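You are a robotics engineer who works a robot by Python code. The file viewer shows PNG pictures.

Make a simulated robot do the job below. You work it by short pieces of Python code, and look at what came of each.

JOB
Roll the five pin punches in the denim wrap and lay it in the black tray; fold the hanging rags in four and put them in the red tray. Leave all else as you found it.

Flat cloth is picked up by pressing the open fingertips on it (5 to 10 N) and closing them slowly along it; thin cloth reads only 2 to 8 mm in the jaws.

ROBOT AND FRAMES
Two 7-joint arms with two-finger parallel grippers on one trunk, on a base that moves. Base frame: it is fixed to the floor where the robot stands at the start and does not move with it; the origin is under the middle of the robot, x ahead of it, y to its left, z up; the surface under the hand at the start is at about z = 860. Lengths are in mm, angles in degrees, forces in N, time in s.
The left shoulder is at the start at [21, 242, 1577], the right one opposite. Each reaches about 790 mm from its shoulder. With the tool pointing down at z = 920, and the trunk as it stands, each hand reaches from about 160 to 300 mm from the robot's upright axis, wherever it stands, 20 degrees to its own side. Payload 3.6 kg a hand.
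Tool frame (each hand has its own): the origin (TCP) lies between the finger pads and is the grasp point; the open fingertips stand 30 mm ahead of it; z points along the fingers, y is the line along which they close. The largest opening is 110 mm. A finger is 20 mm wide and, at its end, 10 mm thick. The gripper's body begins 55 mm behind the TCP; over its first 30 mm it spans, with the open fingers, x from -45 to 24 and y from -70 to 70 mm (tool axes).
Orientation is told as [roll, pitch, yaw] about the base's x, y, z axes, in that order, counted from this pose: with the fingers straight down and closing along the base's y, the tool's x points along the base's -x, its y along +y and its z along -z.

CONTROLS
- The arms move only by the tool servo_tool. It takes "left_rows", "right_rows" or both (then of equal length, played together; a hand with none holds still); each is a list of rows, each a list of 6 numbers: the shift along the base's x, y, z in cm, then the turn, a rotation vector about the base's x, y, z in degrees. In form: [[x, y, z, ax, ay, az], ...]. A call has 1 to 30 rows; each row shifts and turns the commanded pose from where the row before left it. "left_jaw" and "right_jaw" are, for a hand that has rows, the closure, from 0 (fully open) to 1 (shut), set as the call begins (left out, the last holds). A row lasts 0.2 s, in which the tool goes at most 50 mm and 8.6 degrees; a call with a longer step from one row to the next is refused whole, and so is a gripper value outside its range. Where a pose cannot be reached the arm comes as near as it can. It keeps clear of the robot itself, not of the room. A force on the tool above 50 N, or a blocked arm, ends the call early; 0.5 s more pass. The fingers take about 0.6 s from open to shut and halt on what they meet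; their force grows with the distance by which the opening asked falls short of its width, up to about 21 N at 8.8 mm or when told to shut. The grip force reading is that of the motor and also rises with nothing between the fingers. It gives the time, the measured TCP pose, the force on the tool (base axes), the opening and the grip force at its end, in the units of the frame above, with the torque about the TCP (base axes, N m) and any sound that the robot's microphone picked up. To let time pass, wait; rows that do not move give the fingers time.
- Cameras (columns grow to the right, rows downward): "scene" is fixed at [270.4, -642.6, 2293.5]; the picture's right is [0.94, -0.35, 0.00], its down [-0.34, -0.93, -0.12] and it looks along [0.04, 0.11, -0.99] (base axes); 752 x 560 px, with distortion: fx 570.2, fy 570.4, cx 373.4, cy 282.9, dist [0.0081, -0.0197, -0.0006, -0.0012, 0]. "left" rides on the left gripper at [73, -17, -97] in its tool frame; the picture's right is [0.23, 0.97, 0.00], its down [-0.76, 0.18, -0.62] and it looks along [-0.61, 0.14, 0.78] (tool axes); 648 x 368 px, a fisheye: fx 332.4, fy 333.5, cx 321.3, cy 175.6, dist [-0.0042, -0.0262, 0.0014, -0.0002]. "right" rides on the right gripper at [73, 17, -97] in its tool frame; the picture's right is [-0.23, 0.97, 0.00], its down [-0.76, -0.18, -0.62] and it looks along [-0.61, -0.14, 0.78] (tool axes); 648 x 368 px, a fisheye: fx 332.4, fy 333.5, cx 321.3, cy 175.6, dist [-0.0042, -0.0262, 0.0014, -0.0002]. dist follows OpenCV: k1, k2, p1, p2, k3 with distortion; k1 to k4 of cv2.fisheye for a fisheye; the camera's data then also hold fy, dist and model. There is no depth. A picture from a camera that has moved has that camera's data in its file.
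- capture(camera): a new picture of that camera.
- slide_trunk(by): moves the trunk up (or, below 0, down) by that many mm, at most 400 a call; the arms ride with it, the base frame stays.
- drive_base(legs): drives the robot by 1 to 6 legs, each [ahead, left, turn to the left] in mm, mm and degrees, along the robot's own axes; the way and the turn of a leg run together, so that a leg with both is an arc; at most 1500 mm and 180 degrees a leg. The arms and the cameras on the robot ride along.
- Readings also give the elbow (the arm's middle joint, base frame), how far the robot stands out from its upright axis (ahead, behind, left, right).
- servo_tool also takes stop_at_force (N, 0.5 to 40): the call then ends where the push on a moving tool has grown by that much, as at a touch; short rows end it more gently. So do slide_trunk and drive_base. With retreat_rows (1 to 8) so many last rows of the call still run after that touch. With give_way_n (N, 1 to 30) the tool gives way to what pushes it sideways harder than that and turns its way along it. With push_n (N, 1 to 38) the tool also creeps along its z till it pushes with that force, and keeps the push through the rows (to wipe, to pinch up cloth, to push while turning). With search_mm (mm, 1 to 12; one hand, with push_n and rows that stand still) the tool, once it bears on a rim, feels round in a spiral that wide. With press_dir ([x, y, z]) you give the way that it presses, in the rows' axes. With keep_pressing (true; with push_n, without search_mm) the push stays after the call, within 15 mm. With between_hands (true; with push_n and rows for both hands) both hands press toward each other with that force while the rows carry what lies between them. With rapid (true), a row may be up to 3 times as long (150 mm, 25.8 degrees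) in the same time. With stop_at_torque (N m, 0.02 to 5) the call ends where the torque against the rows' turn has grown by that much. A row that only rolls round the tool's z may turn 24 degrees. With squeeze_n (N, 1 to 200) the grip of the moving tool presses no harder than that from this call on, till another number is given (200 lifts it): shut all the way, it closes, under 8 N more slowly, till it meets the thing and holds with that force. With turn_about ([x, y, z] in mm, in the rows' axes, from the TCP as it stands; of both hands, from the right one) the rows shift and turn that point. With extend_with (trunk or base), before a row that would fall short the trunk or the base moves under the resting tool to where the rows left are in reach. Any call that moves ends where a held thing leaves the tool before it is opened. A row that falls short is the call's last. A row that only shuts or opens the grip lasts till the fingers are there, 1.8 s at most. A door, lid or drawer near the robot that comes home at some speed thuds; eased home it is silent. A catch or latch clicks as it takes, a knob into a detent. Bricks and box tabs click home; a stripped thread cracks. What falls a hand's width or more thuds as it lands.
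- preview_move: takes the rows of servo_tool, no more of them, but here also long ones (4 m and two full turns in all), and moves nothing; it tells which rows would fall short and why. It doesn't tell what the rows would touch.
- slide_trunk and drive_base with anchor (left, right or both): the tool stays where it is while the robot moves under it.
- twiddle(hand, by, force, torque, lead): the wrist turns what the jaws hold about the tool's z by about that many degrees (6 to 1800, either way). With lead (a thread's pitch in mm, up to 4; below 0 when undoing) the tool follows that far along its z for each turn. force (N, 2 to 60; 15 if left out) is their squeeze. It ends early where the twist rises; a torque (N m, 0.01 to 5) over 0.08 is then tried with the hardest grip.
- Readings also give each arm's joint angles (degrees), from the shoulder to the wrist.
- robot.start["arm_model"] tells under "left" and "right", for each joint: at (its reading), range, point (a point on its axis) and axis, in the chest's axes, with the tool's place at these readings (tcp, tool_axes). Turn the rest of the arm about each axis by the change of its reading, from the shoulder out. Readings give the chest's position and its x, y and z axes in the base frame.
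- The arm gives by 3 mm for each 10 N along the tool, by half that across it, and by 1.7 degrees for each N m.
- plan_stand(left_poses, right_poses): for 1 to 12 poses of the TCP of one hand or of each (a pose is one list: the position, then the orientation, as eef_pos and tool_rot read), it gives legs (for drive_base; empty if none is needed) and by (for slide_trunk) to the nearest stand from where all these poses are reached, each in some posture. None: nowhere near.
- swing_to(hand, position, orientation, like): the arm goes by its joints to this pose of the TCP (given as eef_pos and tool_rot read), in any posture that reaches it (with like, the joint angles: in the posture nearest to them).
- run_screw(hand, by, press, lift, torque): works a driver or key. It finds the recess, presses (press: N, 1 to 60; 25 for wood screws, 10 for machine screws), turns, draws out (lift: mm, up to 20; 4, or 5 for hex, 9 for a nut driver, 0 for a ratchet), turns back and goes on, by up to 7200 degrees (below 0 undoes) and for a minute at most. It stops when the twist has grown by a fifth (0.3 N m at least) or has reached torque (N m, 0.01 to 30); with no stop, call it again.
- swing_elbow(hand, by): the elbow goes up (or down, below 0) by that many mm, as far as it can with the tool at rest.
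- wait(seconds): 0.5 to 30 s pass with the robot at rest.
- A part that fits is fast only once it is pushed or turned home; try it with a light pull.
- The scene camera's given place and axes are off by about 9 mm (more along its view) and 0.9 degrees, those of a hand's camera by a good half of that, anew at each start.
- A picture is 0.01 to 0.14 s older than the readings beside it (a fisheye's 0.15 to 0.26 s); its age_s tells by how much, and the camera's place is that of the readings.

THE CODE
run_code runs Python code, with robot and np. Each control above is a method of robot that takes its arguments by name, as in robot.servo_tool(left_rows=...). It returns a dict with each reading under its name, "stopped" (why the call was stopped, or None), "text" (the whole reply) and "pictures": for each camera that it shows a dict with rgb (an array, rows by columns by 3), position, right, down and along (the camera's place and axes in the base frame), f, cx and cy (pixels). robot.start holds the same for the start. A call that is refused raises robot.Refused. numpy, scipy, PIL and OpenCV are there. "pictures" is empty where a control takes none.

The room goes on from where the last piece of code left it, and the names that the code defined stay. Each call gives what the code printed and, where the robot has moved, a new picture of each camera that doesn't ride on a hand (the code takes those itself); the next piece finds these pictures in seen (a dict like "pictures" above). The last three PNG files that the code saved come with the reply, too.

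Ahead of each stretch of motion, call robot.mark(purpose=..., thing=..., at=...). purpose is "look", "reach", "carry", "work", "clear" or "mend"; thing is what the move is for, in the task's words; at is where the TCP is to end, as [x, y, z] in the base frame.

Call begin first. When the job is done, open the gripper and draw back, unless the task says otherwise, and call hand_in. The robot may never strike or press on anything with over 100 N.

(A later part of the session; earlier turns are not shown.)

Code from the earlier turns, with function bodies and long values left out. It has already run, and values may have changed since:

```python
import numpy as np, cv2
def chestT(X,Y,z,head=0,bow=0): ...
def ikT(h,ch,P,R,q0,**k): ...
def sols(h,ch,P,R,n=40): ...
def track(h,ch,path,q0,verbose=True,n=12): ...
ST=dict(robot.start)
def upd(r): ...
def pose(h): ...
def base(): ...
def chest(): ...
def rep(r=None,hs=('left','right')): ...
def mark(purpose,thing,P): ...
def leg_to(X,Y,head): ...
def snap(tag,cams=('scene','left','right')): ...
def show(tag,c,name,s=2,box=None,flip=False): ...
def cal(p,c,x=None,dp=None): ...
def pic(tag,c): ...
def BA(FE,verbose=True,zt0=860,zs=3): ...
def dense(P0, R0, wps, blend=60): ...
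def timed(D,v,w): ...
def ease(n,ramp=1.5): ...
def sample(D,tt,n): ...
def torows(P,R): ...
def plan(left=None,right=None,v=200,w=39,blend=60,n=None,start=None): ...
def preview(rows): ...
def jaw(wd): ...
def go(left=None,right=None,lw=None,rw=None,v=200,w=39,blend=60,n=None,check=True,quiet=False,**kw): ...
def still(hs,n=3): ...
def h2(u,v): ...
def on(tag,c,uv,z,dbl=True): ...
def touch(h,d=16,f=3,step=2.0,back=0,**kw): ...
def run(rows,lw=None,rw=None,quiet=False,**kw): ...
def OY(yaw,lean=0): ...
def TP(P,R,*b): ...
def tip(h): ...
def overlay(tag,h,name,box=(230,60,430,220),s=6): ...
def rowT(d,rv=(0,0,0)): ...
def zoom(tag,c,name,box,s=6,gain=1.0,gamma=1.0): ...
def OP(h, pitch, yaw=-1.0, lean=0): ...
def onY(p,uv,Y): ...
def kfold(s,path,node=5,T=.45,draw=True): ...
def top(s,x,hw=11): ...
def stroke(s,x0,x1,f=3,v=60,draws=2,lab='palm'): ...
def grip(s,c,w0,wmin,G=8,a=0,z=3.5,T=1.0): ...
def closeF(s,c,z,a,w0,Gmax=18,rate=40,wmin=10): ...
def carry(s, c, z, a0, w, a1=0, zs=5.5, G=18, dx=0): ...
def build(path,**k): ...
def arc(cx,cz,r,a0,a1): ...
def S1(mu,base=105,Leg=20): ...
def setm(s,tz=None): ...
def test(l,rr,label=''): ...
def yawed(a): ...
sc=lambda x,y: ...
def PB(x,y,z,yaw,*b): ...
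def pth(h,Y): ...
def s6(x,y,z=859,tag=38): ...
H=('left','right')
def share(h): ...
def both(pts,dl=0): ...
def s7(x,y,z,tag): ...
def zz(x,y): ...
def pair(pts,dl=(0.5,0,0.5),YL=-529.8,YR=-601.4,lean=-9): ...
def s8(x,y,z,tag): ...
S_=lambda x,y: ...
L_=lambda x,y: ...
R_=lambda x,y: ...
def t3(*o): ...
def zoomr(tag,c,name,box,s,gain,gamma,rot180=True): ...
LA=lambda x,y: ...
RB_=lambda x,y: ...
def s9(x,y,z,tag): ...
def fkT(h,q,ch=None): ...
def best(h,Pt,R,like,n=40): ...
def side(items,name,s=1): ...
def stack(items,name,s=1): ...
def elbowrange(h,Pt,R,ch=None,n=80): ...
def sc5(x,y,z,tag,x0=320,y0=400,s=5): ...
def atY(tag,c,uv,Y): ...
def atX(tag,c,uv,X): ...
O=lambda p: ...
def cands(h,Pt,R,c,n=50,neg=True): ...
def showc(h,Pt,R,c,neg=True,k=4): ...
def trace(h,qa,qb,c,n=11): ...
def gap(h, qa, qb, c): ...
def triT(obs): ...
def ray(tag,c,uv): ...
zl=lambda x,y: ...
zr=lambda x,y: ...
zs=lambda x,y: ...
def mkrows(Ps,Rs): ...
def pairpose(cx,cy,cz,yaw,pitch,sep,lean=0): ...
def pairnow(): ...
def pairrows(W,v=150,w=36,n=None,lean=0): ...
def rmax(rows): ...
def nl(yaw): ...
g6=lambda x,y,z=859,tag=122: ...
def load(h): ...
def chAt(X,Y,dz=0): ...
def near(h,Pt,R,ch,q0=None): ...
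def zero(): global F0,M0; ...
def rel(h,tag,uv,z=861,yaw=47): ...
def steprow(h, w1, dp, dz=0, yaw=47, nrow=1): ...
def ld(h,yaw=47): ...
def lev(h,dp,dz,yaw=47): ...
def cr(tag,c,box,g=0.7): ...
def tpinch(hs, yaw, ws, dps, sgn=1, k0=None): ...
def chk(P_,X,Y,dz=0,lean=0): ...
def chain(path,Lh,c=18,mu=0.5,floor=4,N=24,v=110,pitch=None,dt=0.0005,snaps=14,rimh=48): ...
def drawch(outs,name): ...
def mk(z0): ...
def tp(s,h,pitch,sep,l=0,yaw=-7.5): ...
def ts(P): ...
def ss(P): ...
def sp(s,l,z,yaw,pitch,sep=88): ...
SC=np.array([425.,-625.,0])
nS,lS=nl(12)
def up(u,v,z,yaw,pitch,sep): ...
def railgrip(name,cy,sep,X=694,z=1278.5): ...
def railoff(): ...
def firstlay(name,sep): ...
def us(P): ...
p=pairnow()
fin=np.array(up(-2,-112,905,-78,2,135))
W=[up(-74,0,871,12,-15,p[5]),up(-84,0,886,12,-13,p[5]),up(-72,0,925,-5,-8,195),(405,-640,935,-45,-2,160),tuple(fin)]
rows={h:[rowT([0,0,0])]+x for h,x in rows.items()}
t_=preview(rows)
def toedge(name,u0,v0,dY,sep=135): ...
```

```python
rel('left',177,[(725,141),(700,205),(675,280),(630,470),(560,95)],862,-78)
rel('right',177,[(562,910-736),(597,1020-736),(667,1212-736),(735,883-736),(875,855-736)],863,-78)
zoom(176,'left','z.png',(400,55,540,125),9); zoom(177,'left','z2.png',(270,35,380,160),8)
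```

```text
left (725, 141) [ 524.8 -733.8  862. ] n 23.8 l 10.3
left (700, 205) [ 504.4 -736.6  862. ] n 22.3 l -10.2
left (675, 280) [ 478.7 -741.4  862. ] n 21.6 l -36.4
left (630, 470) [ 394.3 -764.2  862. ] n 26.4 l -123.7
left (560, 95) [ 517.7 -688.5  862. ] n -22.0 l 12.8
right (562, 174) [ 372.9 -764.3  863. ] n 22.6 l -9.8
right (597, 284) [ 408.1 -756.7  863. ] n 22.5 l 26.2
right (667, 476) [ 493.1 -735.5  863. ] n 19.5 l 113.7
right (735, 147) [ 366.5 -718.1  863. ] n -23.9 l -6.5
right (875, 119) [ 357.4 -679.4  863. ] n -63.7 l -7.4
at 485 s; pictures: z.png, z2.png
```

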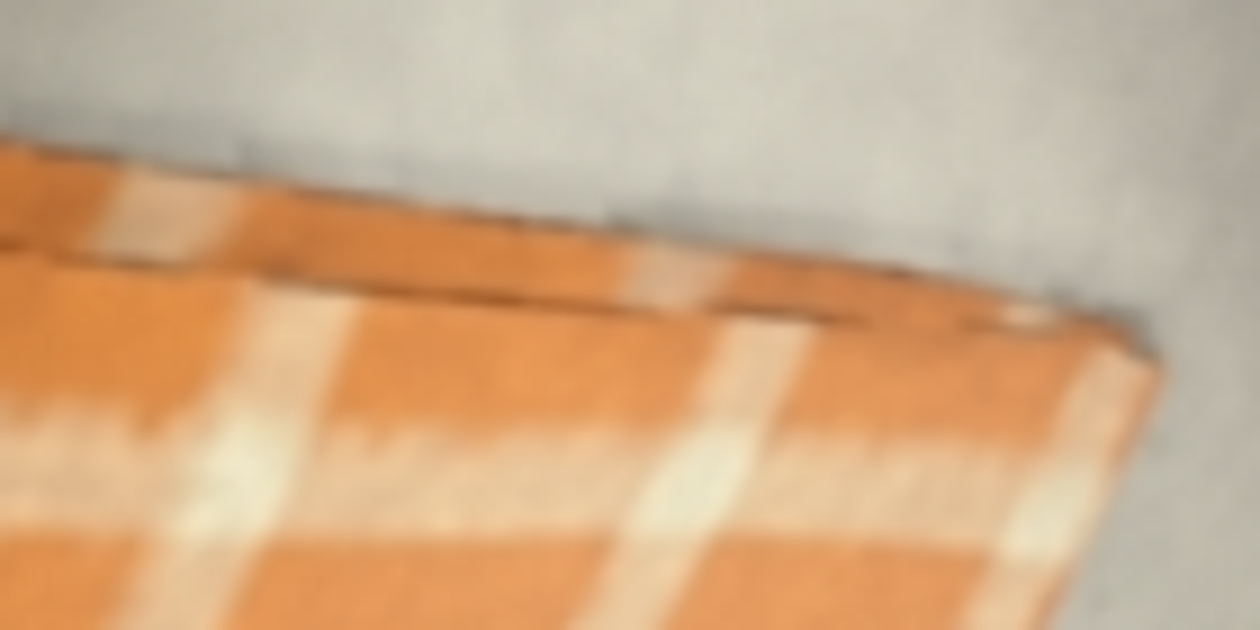

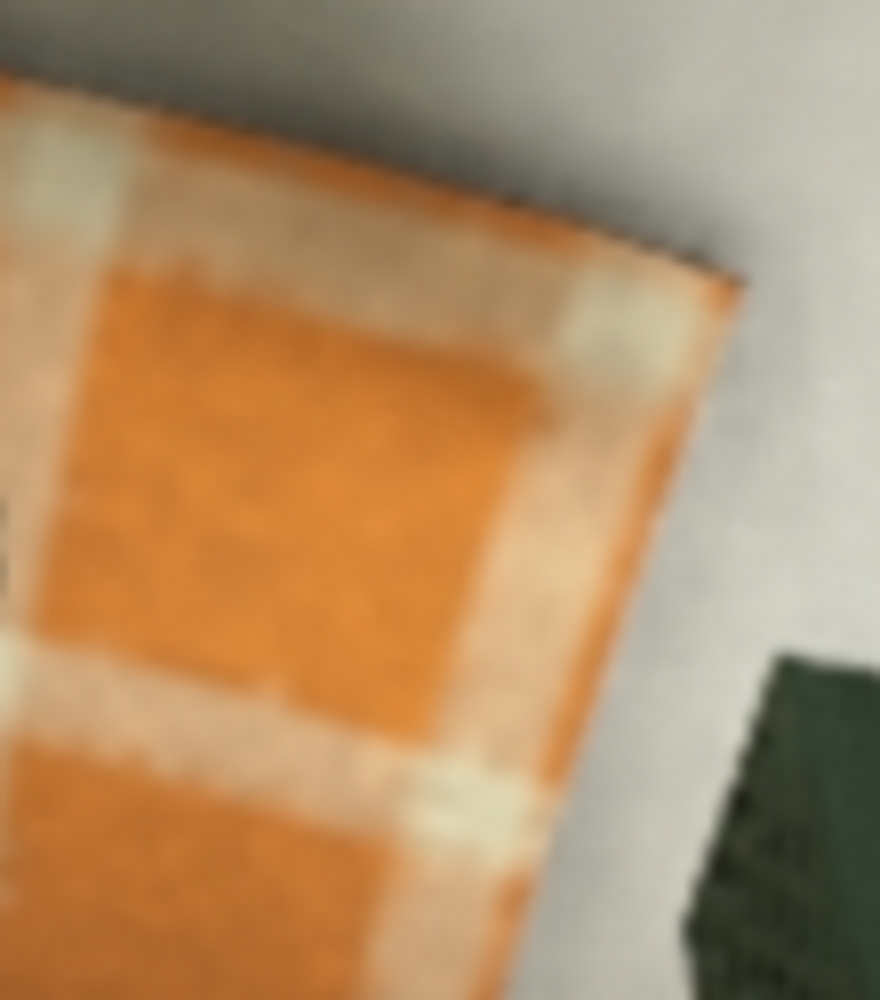

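```python
def setdown(name,yaw,dL,dR,pitch,z=859.5,lean=0,sgn=1):
    n_,l_=nl(yaw); yy=yaw if sgn>0 else yaw+180
    tL=tip('left')+dL[0]*n_+dL[1]*l_; tR=tip('right')+dR[0]*n_+dR[1]*l_; tL[2]=tR[2]=z
    RL=OP('left',pitch,yaw,lean); RR=OP('right',pitch,yaw,lean)
    mark('reach',name,(tL+tR)/2+[0,0,30]); zero()
    rows=plan(left=[TP(tL+[0,0,20],RL),TP(tL+[0,0,4],RL)],right=[TP(tR+[0,0,20],RR),TP(tR+[0,0,4],RR)],v=80,blend=8)
    rows={h:x+[rowT([0,0,-2]),rowT([0,0,-2])] for h,x in rows.items()}
    t_=preview(rows); assert 'every row' in t_,t_
    run(rows,quiet=True)
    return {h:ld(h,yy) for h in H}
def trim(st,yy):
    rows={}
    for h,(c_,f_) in st.items():
        w0=ST[h+'_gripper_width']; s=np.clip(c_/(w0/2+5),-1.1,1.1) if f_>2 else 0.25
        rows[h]=steprow(h,w0,float(np.clip(-(s-0.25)*0.7,-0.7,0.9)),float(np.clip((f_-6.5)*0.3,-2,1.5)),yy)
    run(rows,quiet=True); return {h:ld(h,yy) for h in st}
st=setdown('orange rag',-78,(4.5,-6),(4.5,3),3.0)
snap(178,H)
stack([pic(178,'left')['rgb'],pic(178,'right')['rgb']],'h.png',2)
```

```text
NOTE ['stops so far: 1']
left t 486.9 w 42.2 gf 0.1 Fn,l,z 0.0 -0.1 0.9 centre n 3.2 l 60.0 z 860.0 pitch 2.8
right t 486.9 w 41.6 gf 0.1 Fn,l,z 0.0 0.0 1.8 centre n -1.1 l 16.4 z 860.3 pitch 2.9
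at 487 s; pictures: scene, h.png
```

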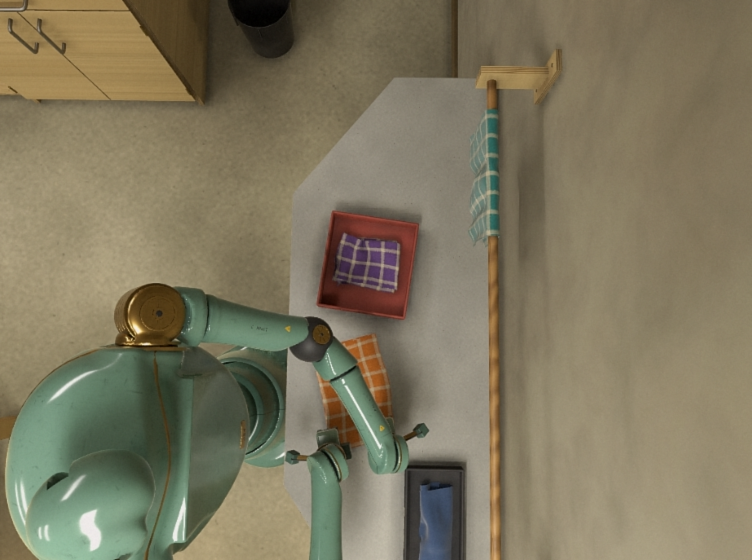

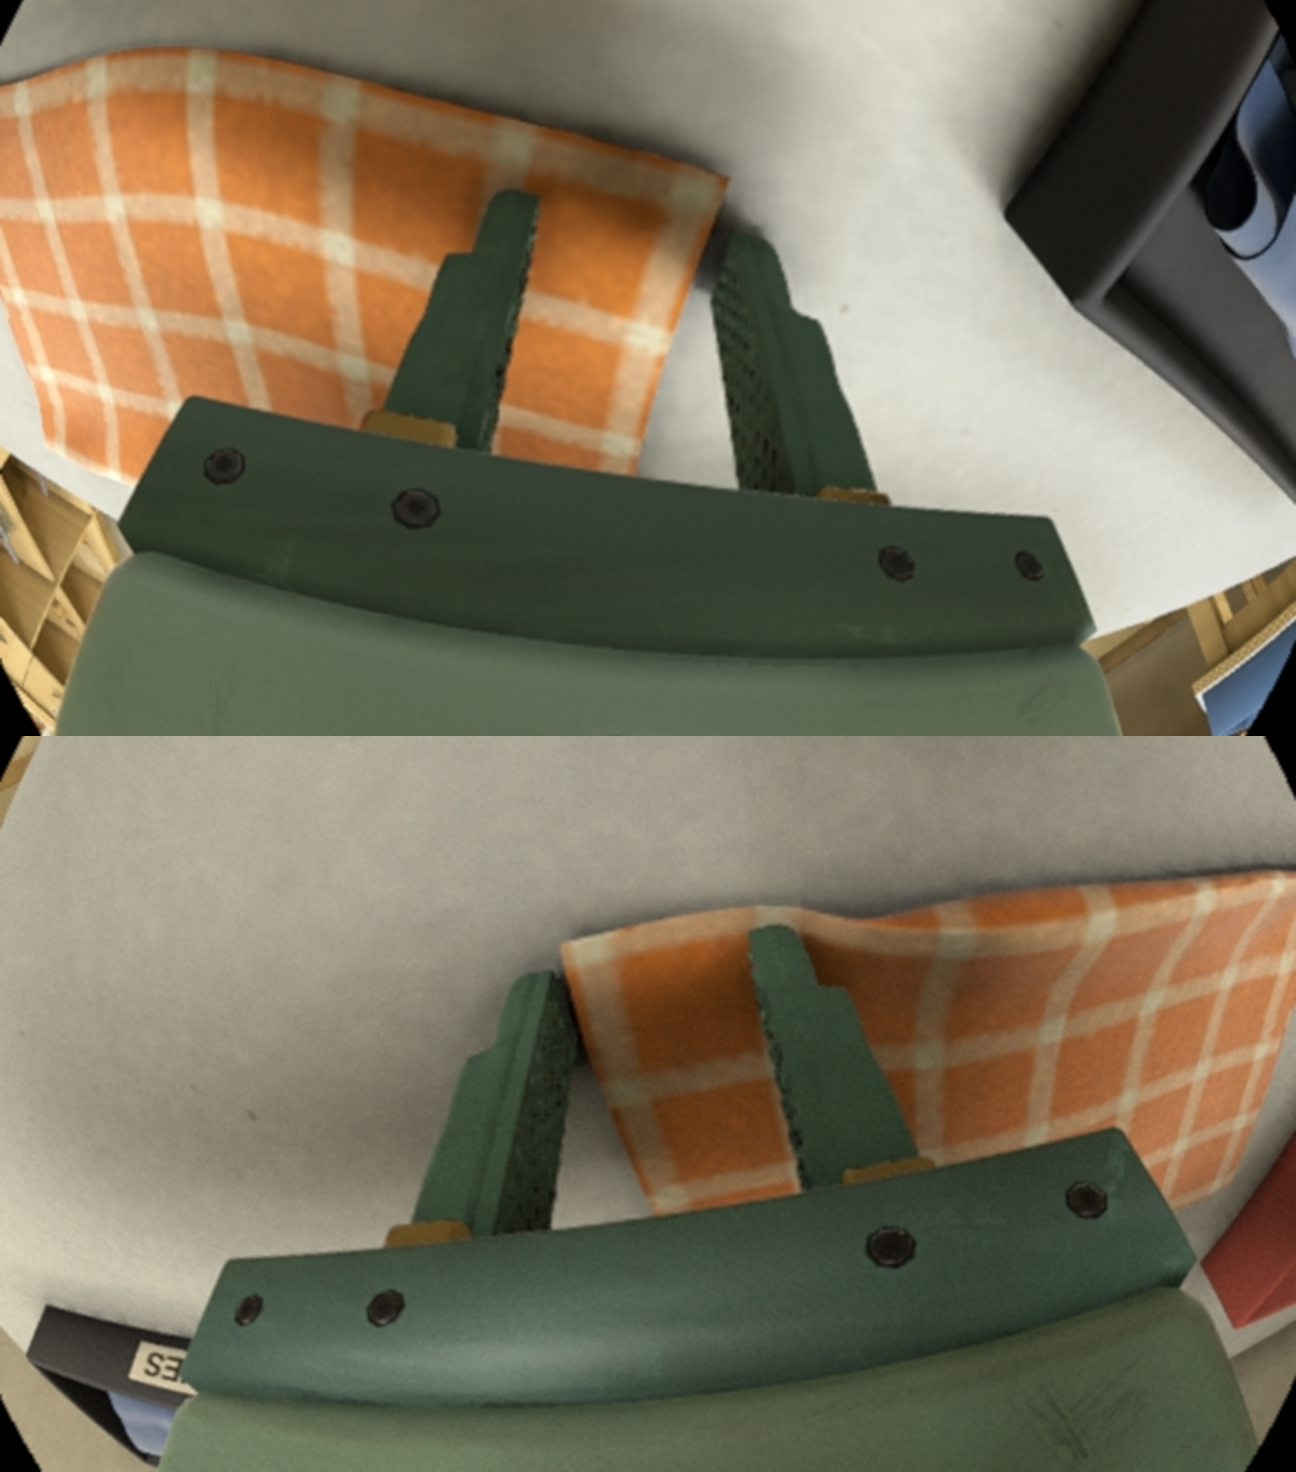

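```python
n7,l7=nl(-78)
mark('work','orange rag',(pose('left')[0]+pose('right')[0])/2-19*n7)
st=trim(st,-78)
if min(v[1] for v in st.values())<3.5: st=trim(st,-78)
tpinch(list(H),-78,(31,21,12,0),(0.8,1.3,2.0,0),1,179)
stack([np.hstack([np.array(cr(t,'left',(215,70,425,215),1)) for t in (179,180,182)]),np.hstack([np.array(cr(t,'right',(225,70,435,215),1)) for t in (179,180,182)])],'z.png',3)
```

```text
NOTE ['stops so far: 1']
left t 487.4 w 42.2 gf 0.1 Fn,l,z -0.8 -0.4 3.2 centre n 11.0 l 13.9 z 859.6 pitch 2.8
right t 487.4 w 41.6 gf 0.0 Fn,l,z 0.9 -0.9 7.5 centre n 22.4 l -7.5 z 860.2 pitch 2.8
NOTE ['stops so far: 1']
left t 487.8 w 42.2 gf 0.0 Fn,l,z -1.1 0.5 6.5 centre n 10.6 l 1.3 z 859.6 pitch 2.8
right t 487.8 w 41.6 gf 0.0 Fn,l,z 0.5 -0.5 4.1 centre n 10.6 l 1.0 z 860.1 pitch 2.6
left t 487.8 w 42.2 gf 0.0 Fn,l,z -1.1 0.5 6.5 centre n 10.6 l 1.3 z 859.6 pitch 2.8
right t 487.8 w 41.6 gf 0.0 Fn,l,z 0.5 -0.5 4.1 centre n 10.6 l 1.0 z 860.1 pitch 2.6
NOTE ['stops so far: 1']
left t 488.6 w 31.4 gf 0.0 Fn,l,z 1.4 0.2 4.8 centre n -2.1 l 7.8 z 859.5 pitch 3.2
right t 488.6 w 31.7 gf 1.8 Fn,l,z 5.6 -2.8 8.5 centre n 19.1 l -1.0 z 860.0 pitch 2.6
NOTE ['stops so far: 1']
left t 489.4 w 22.1 gf 2.7 Fn,l,z 4.3 0.8 7.1 centre n 13.4 l -7.4 z 859.8 pitch 4.8
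right t 489.4 w 19.5 gf 0.4 Fn,l,z 1.8 -0.9 4.4 centre n 13.1 l 5.4 z 860.0 pitch 3.8
NOTE ['stops so far: 1']
left t 490.2 w 13.2 gf 1.3 Fn,l,z 3.5 1.7 7.9 centre n 10.8 l -8.2 z 860.0 pitch 6.1
right t 490.2 w 12.9 gf 3.6 Fn,l,z 4.3 -1.1 7.7 centre n 7.8 l -1.3 z 859.9 pitch 5.0
NOTE ['stops so far: 1']
left t 491.3 w 4.6 gf 21.2 Fn,l,z -0.5 0.7 9.2 centre n -4.8 l -1.7 z 861.5 pitch 6.7
right t 491.3 w 8.2 gf 20.3 Fn,l,z 1.2 0.9 6.0 centre n -14.4 l 3.8 z 860.2 pitch 5.5
at 491 s; pictures: scene, z.png
```

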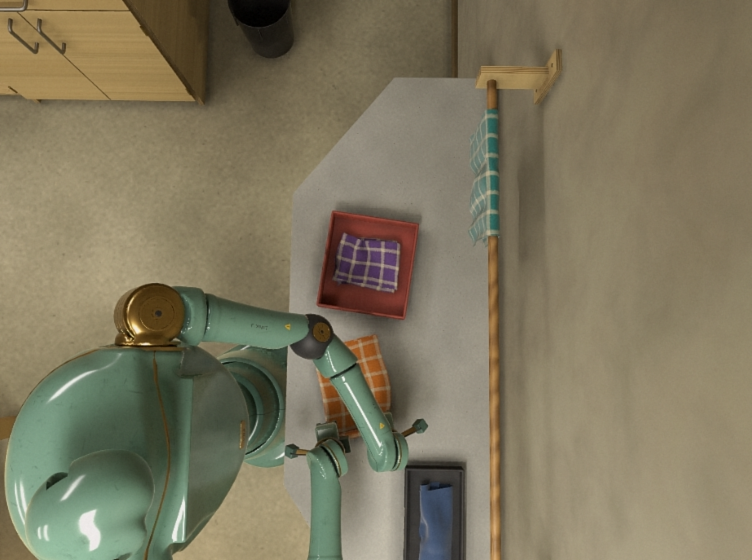

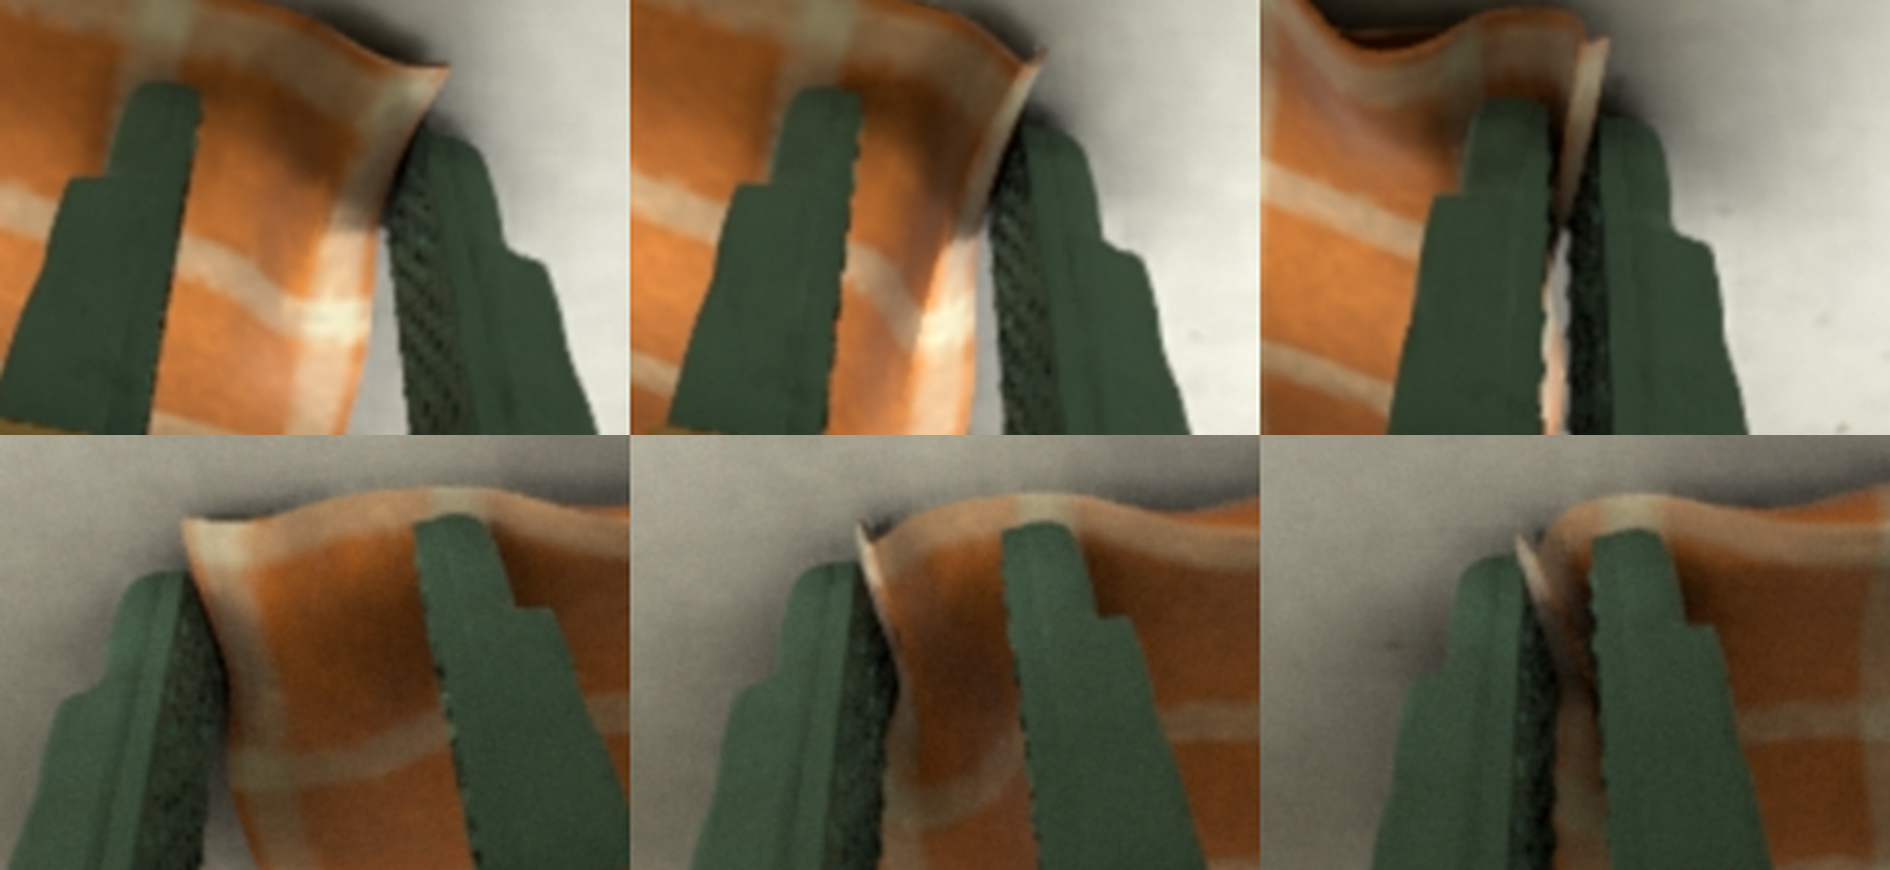

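```python
p=pairnow(); u0,v0=us(p[:3]); print(p,u0,v0)
W=[up(u0,v0+10,900,-78,3,p[5]),up(u0,v0+40,937,-78,-3,p[5])]
rows=pairrows(W,v=110,w=30); t_=preview(rows); assert 'every row' in t_,t_
mark('work','orange rag',np.array(up(u0,98,905,0,0,0)[:3]))
r=run(rows)
snap(183)
stack([pic(183,'left')['rgb'],pic(183,'right')['rgb']],'h.png',2)
```

```text
[ 439.1 -712.7  860.9  -77.8    6.1  124.6] -4.5 -88.7
NOTE ['stops so far: 1']
left: P[ 491.4 -658.7  963. ] z[0.01, -0.05, -1.0] y[0.21, -0.98, 0.05] w=3.3 gf=21.0 F[-0.5 -0.2 -0.1] q[60, 17, -74, 88, 95, -110, -66] el[352, -395, 1151]
right: P[ 369.1 -685.1  965.5] z[0.01, -0.06, -1.0] y[-0.21, 0.98, -0.06] w=5.0 gf=13.4 F[ 0.2  0.3 -0.4] q[82, 7, -108, 104, 102, -93, 117] el[394, -949, 1241]
t 492.9 base [  49.7 -698.3    0. ] chest [  69.7 -698.8 1311.6]
at 493 s; pictures: scene, h.png
```

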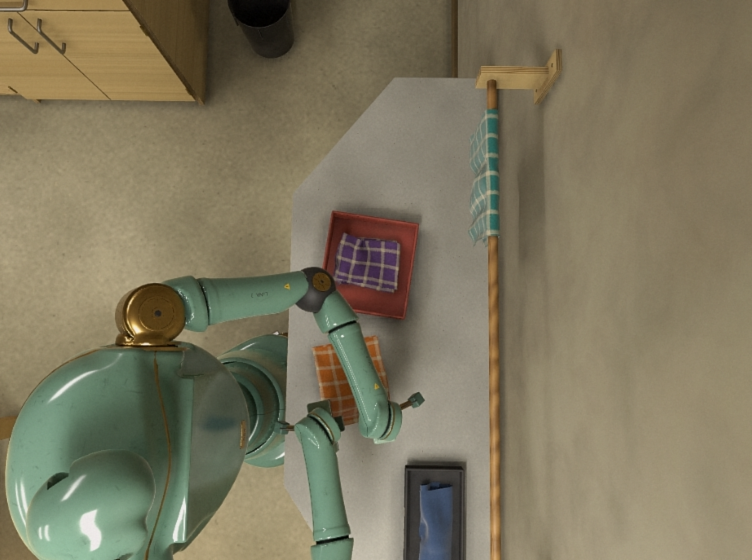

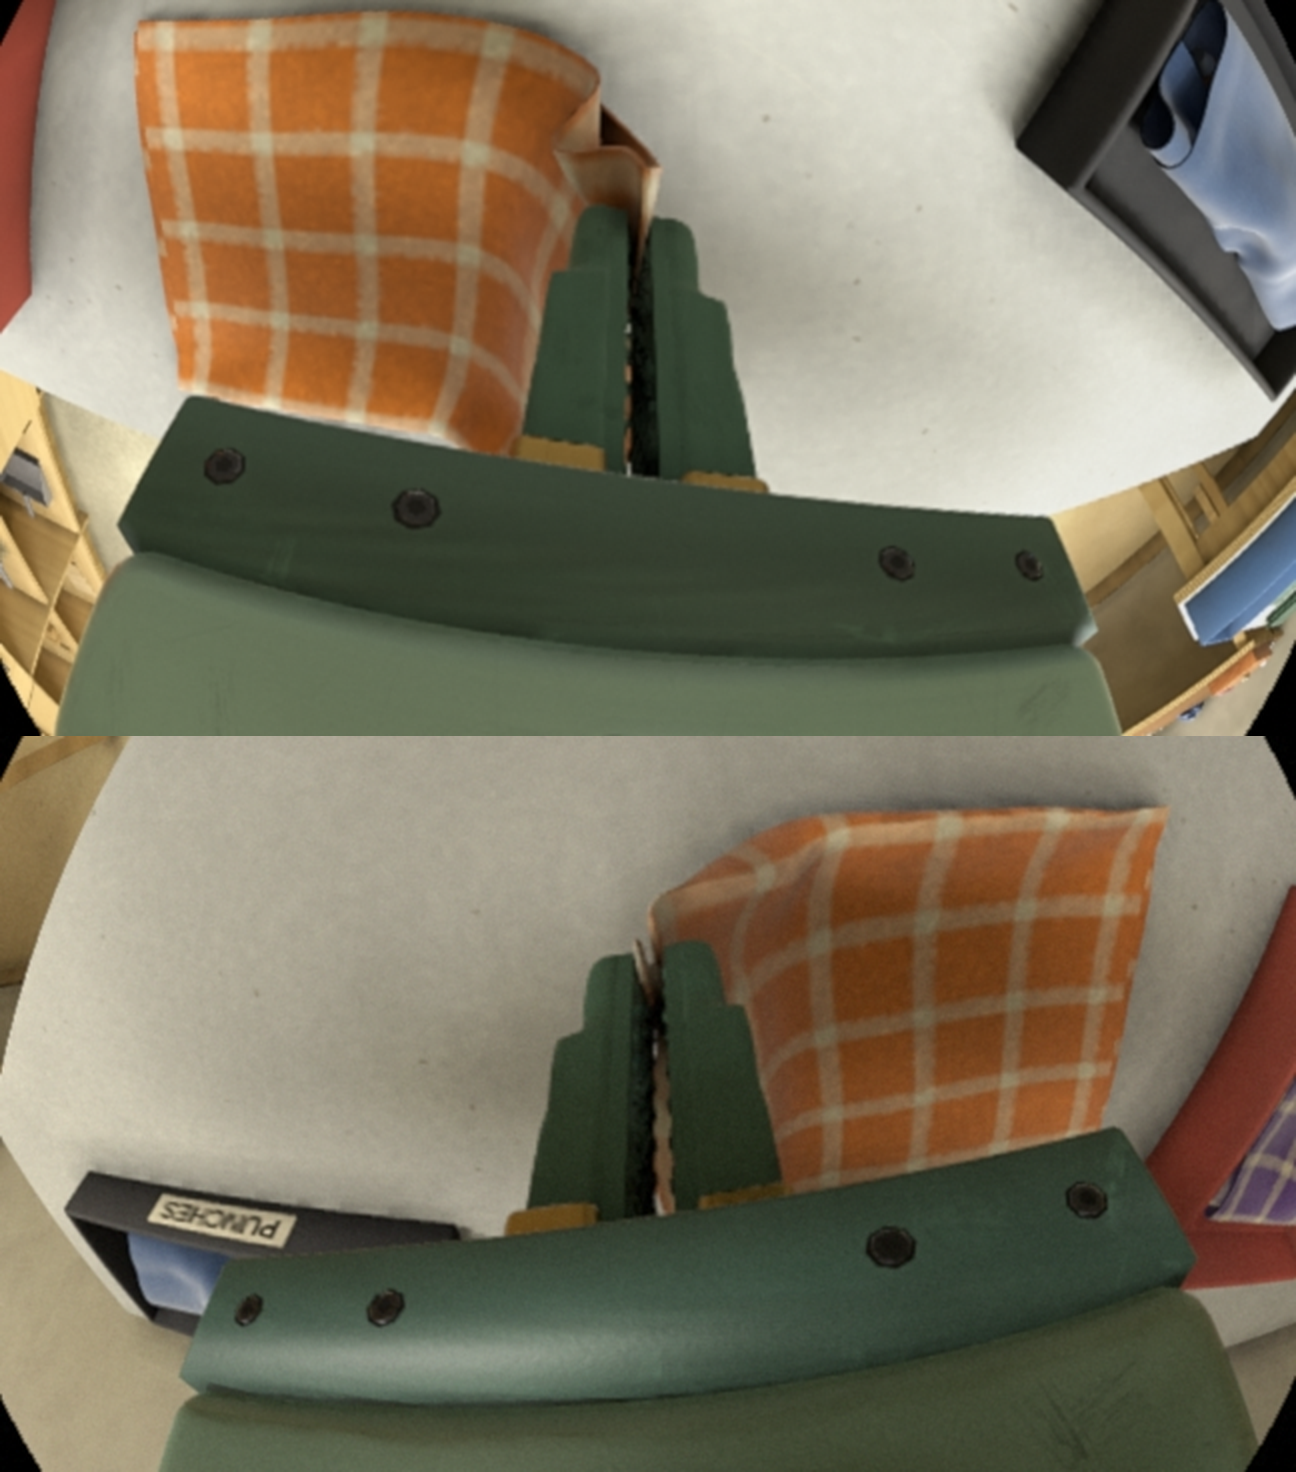

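```python
import inspect
print(pairnow(), base())
```

```text
[ 430.5 -673.5  934.3  -77.7   -3.   125.3] (np.float64(49.73532489035787), np.float64(-698.2541997425083), 0.0)
at 493 s; pictures: none, as the robot has not moved
```

```python
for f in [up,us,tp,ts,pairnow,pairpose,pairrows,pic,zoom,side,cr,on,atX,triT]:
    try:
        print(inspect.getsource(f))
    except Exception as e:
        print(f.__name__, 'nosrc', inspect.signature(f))
snap(184)
stack([pic(184,'left'),pic(184,'right')],'a.png',2)
```

```text
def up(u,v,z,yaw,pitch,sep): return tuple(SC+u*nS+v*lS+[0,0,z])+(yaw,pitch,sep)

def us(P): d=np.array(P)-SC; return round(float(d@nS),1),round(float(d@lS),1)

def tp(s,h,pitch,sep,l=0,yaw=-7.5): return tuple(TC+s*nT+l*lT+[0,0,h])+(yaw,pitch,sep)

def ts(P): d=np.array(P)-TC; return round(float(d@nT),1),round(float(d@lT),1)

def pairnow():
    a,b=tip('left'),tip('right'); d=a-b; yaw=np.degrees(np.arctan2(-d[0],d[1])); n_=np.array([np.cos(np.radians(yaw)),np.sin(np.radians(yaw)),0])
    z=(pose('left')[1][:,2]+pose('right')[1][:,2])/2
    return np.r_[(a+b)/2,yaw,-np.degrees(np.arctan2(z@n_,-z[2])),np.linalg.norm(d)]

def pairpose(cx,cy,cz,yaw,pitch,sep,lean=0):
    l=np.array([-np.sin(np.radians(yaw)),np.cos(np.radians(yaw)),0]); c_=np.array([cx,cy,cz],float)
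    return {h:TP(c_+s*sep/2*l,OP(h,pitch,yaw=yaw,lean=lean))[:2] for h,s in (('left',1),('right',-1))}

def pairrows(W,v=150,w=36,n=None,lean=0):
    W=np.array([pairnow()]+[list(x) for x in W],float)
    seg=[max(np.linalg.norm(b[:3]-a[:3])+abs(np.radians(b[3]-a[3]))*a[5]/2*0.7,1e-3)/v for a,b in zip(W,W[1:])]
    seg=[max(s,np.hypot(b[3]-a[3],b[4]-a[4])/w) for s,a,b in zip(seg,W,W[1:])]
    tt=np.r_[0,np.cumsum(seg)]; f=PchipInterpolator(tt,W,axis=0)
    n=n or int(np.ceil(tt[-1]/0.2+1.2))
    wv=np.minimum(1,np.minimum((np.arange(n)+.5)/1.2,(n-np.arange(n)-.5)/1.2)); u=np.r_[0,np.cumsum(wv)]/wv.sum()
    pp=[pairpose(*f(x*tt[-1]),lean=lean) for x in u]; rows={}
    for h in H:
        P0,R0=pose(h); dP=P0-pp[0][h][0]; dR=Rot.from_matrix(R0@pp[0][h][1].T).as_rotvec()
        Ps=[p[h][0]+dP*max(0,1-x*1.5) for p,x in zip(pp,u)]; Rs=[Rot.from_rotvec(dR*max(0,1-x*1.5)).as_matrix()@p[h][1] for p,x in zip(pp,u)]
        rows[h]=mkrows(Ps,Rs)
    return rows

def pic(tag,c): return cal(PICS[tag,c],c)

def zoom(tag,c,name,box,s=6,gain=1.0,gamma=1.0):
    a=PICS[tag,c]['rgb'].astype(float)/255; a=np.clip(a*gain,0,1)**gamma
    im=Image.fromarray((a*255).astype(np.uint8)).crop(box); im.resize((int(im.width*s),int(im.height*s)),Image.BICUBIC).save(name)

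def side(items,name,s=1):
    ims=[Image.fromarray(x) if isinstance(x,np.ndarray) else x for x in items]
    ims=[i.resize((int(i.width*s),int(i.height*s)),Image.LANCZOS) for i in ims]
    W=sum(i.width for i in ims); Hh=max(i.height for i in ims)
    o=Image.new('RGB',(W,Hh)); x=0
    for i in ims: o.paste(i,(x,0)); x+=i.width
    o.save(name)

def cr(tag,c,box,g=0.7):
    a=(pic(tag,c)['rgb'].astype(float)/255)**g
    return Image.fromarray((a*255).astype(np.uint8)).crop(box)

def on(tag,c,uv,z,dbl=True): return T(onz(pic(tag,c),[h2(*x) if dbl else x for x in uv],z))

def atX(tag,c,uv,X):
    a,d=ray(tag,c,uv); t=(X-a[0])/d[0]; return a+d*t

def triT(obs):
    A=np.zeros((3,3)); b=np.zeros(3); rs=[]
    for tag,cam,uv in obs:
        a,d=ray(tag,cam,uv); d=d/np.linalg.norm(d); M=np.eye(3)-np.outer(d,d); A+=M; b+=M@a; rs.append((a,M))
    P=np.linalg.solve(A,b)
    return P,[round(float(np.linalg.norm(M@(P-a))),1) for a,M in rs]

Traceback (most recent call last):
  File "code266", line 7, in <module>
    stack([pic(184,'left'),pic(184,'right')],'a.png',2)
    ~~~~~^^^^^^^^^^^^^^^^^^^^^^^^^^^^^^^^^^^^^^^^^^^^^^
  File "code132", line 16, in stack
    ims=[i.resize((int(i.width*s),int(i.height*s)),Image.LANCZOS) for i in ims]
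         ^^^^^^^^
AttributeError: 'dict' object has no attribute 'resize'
at 493 s; pictures: none, as the robot has not moved
```

```python
stack([pic(184,'left')['rgb'],pic(184,'right')['rgb']],'a.png',2)
zoom(184,'scene','b.png',(250,100,550,400),s=4)
print(us(pairnow()[:3]))
```

```text
(-4.7, -48.6)
at 493 s; pictures: a.png, b.png
```

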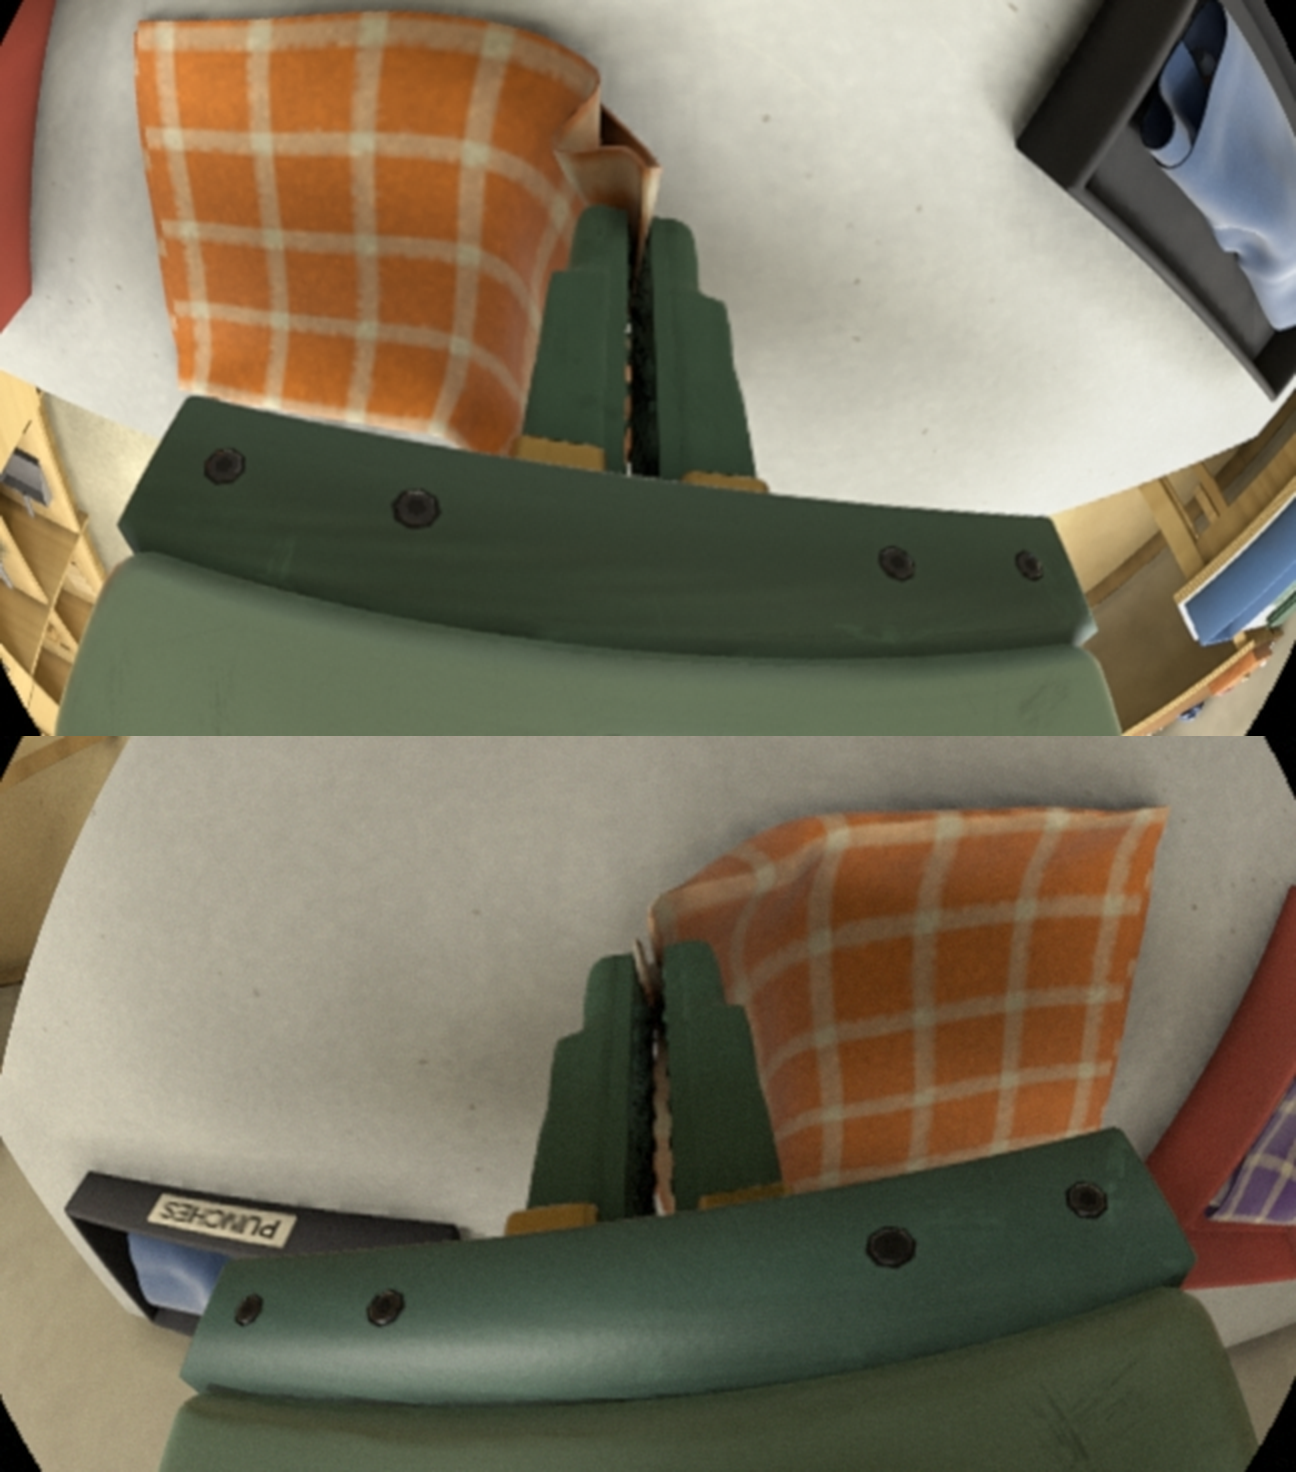

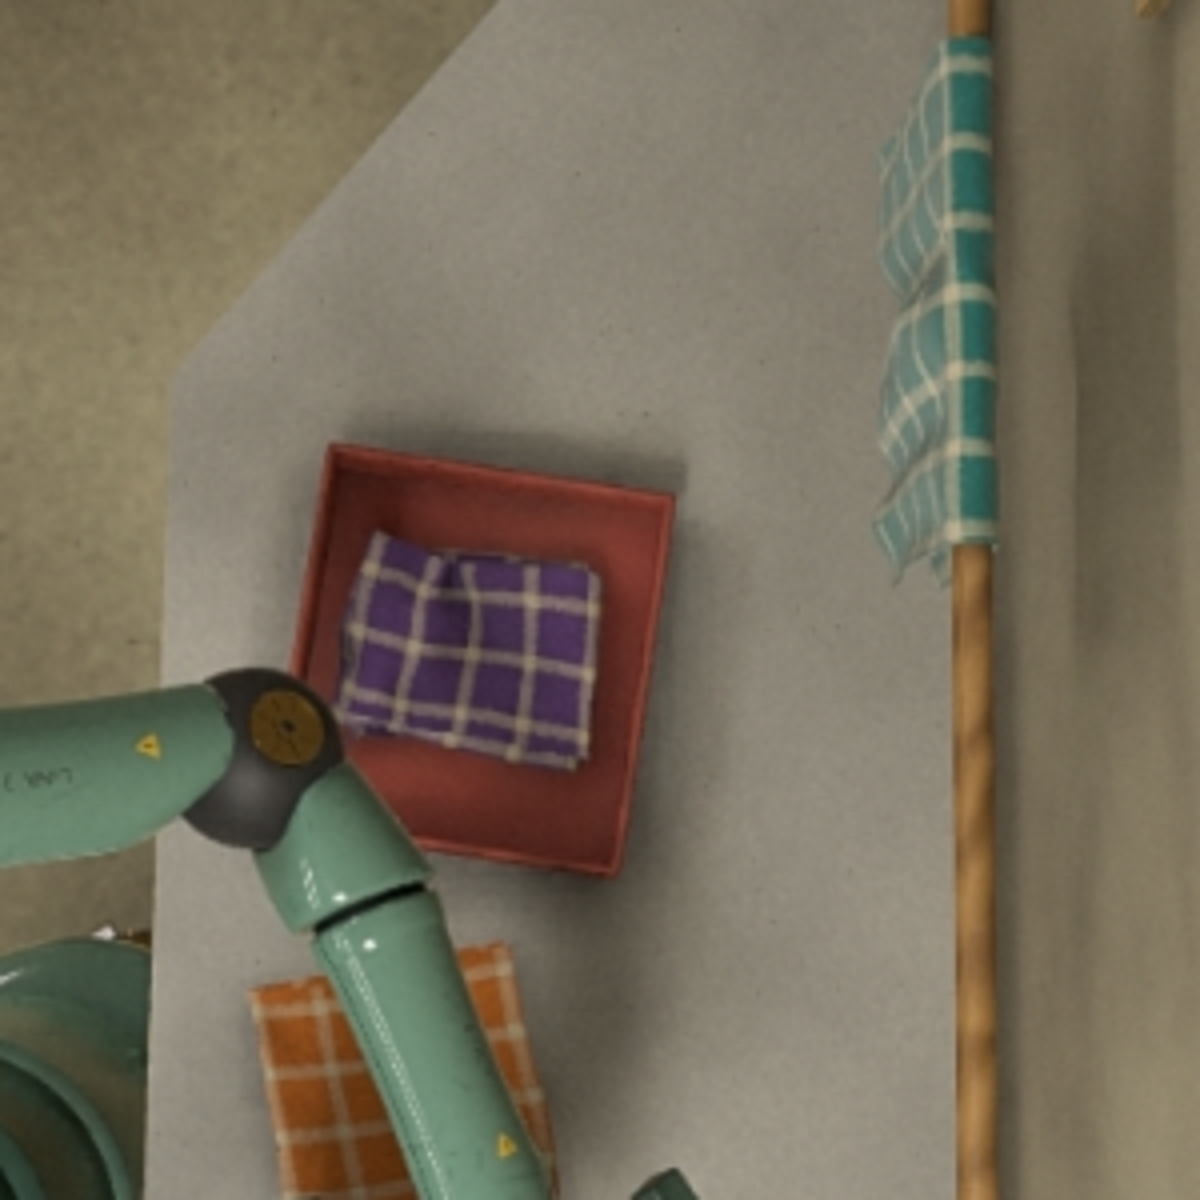

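```python
b=base(); tgt=np.array([b[0],b[1],0])+100*lS
mark('work','orange rag',np.array(up(-4.5,101,905,0,0,0)[:3]))
r=upd(robot.drive_base(legs=[leg_to(tgt[0],tgt[1],0)])); rep(r)
print(pairnow().round(1),us(pairnow()[:3]),base())
snap(185)
stack([pic(185,'left')['rgb'],pic(185,'right')['rgb']],'a.png',2)
```

```text
left: P[ 470.8 -565.2  962.8] z[0.01, -0.05, -1.0] y[0.2, -0.98, 0.05] w=3.3 gf=21.2 F[-0.9 -0.2 -0.1] q[60, 17, -74, 89, 94, -110, -66] el[330, -300, 1150]
right: P[ 348.6 -591.7  965.2] z[0.01, -0.06, -1.0] y[-0.21, 0.98, -0.06] w=5.0 gf=13.6 F[ 0.8  0.3 -0.2] q[82, 7, -108, 104, 102, -93, 117] el[373, -856, 1241]
t 494.8 base [  27.7 -602.8   -0.1] chest [  49.  -604.9 1311.8]
[ 410.  -580.1  934.   -77.7   -3.2  125.3] (-5.4, 47.0) (np.float64(27.670327584825717), np.float64(-602.8230942584636), -0.10000000000000142)
at 495 s; pictures: scene, a.png
```

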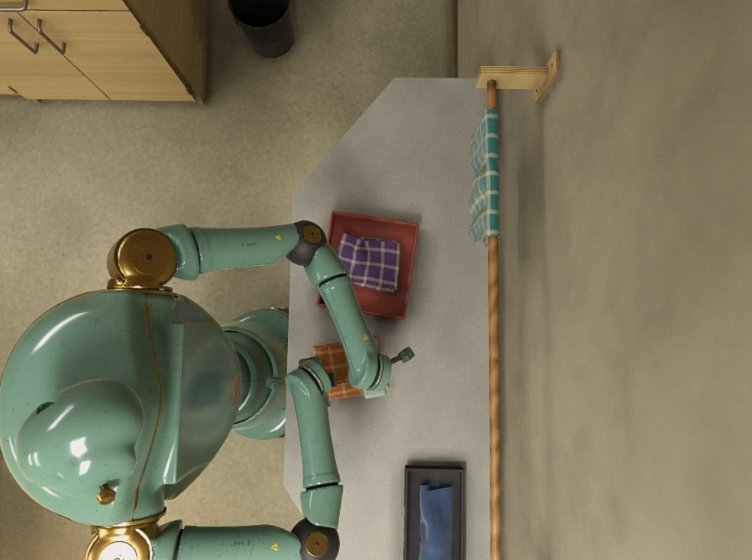

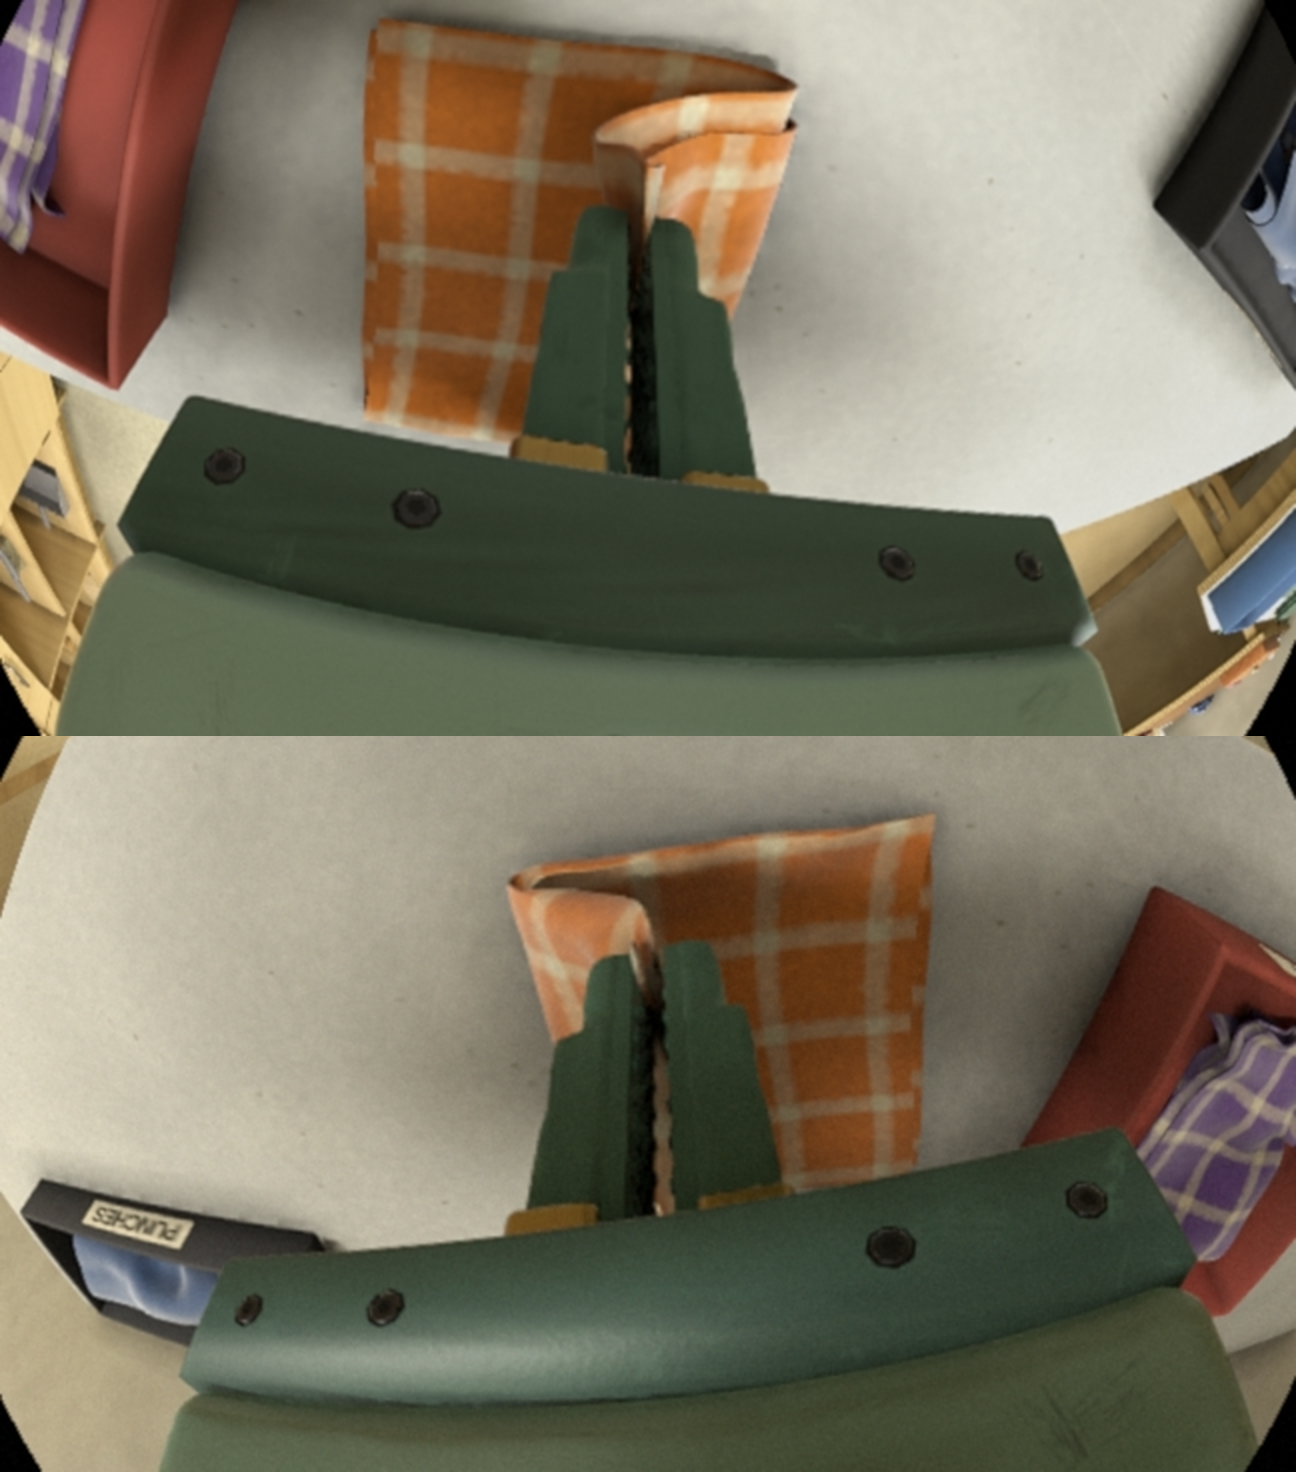

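```python
for h,uv in (('left',[(378,20),(366,200),(366,415)]),('right',[(934,815-736),(925,1000-736),(917,1160-736)])):
    print(h,[us(p) for p in on(185,h,uv,860)])
W=[up(-4.5,80,906,-78,-11,125),up(-4,100,876,-78,-20,125)]
rows=pairrows(W,v=80,w=25); t_=preview(rows); print(rmax(rows),t_)
if 'every row' in t_:
    r=run(rows); print(pairnow().round(1),us(pairnow()[:3]))
    snap(186); stack([pic(186,'left')['rgb'],pic(186,'right')['rgb']],'a.png',2)
```

```text
left [(78.0, 126.2), (13.5, 127.5), (-94.0, 131.7)]
right [(-76.0, 133.9), (-6.8, 128.9), (75.7, 128.5)]
{'left': (7, 15, np.float64(3.6)), 'right': (7, 15, np.float64(3.6))} every row is in reach
NOTE ['stops so far: 1']
left: P[ 459.  -504.4  904.5] z[0.07, -0.33, -0.94] y[0.19, -0.92, 0.34] w=3.0 gf=20.9 F[-1.1 -0.3  0.8] q[44, 32, -65, 96, 82, -84, -91] el[260, -219, 1108]
right: P[ 336.8 -530.3  904.1] z[0.07, -0.33, -0.94] y[-0.19, 0.92, -0.34] w=5.0 gf=13.4 F[ 0.5  0.5 -0.1] q[74, -17, -116, 76, 108, -104, 121] el[338, -730, 1204]
t 496.6 base [  27.6 -602.7   -0.1] chest [  48.9 -604.4 1312.2]
[ 400.1 -527.4  876.1  -78.   -19.9  124.8] (-4.1, 100.7)
at 497 s; pictures: scene, a.png
```

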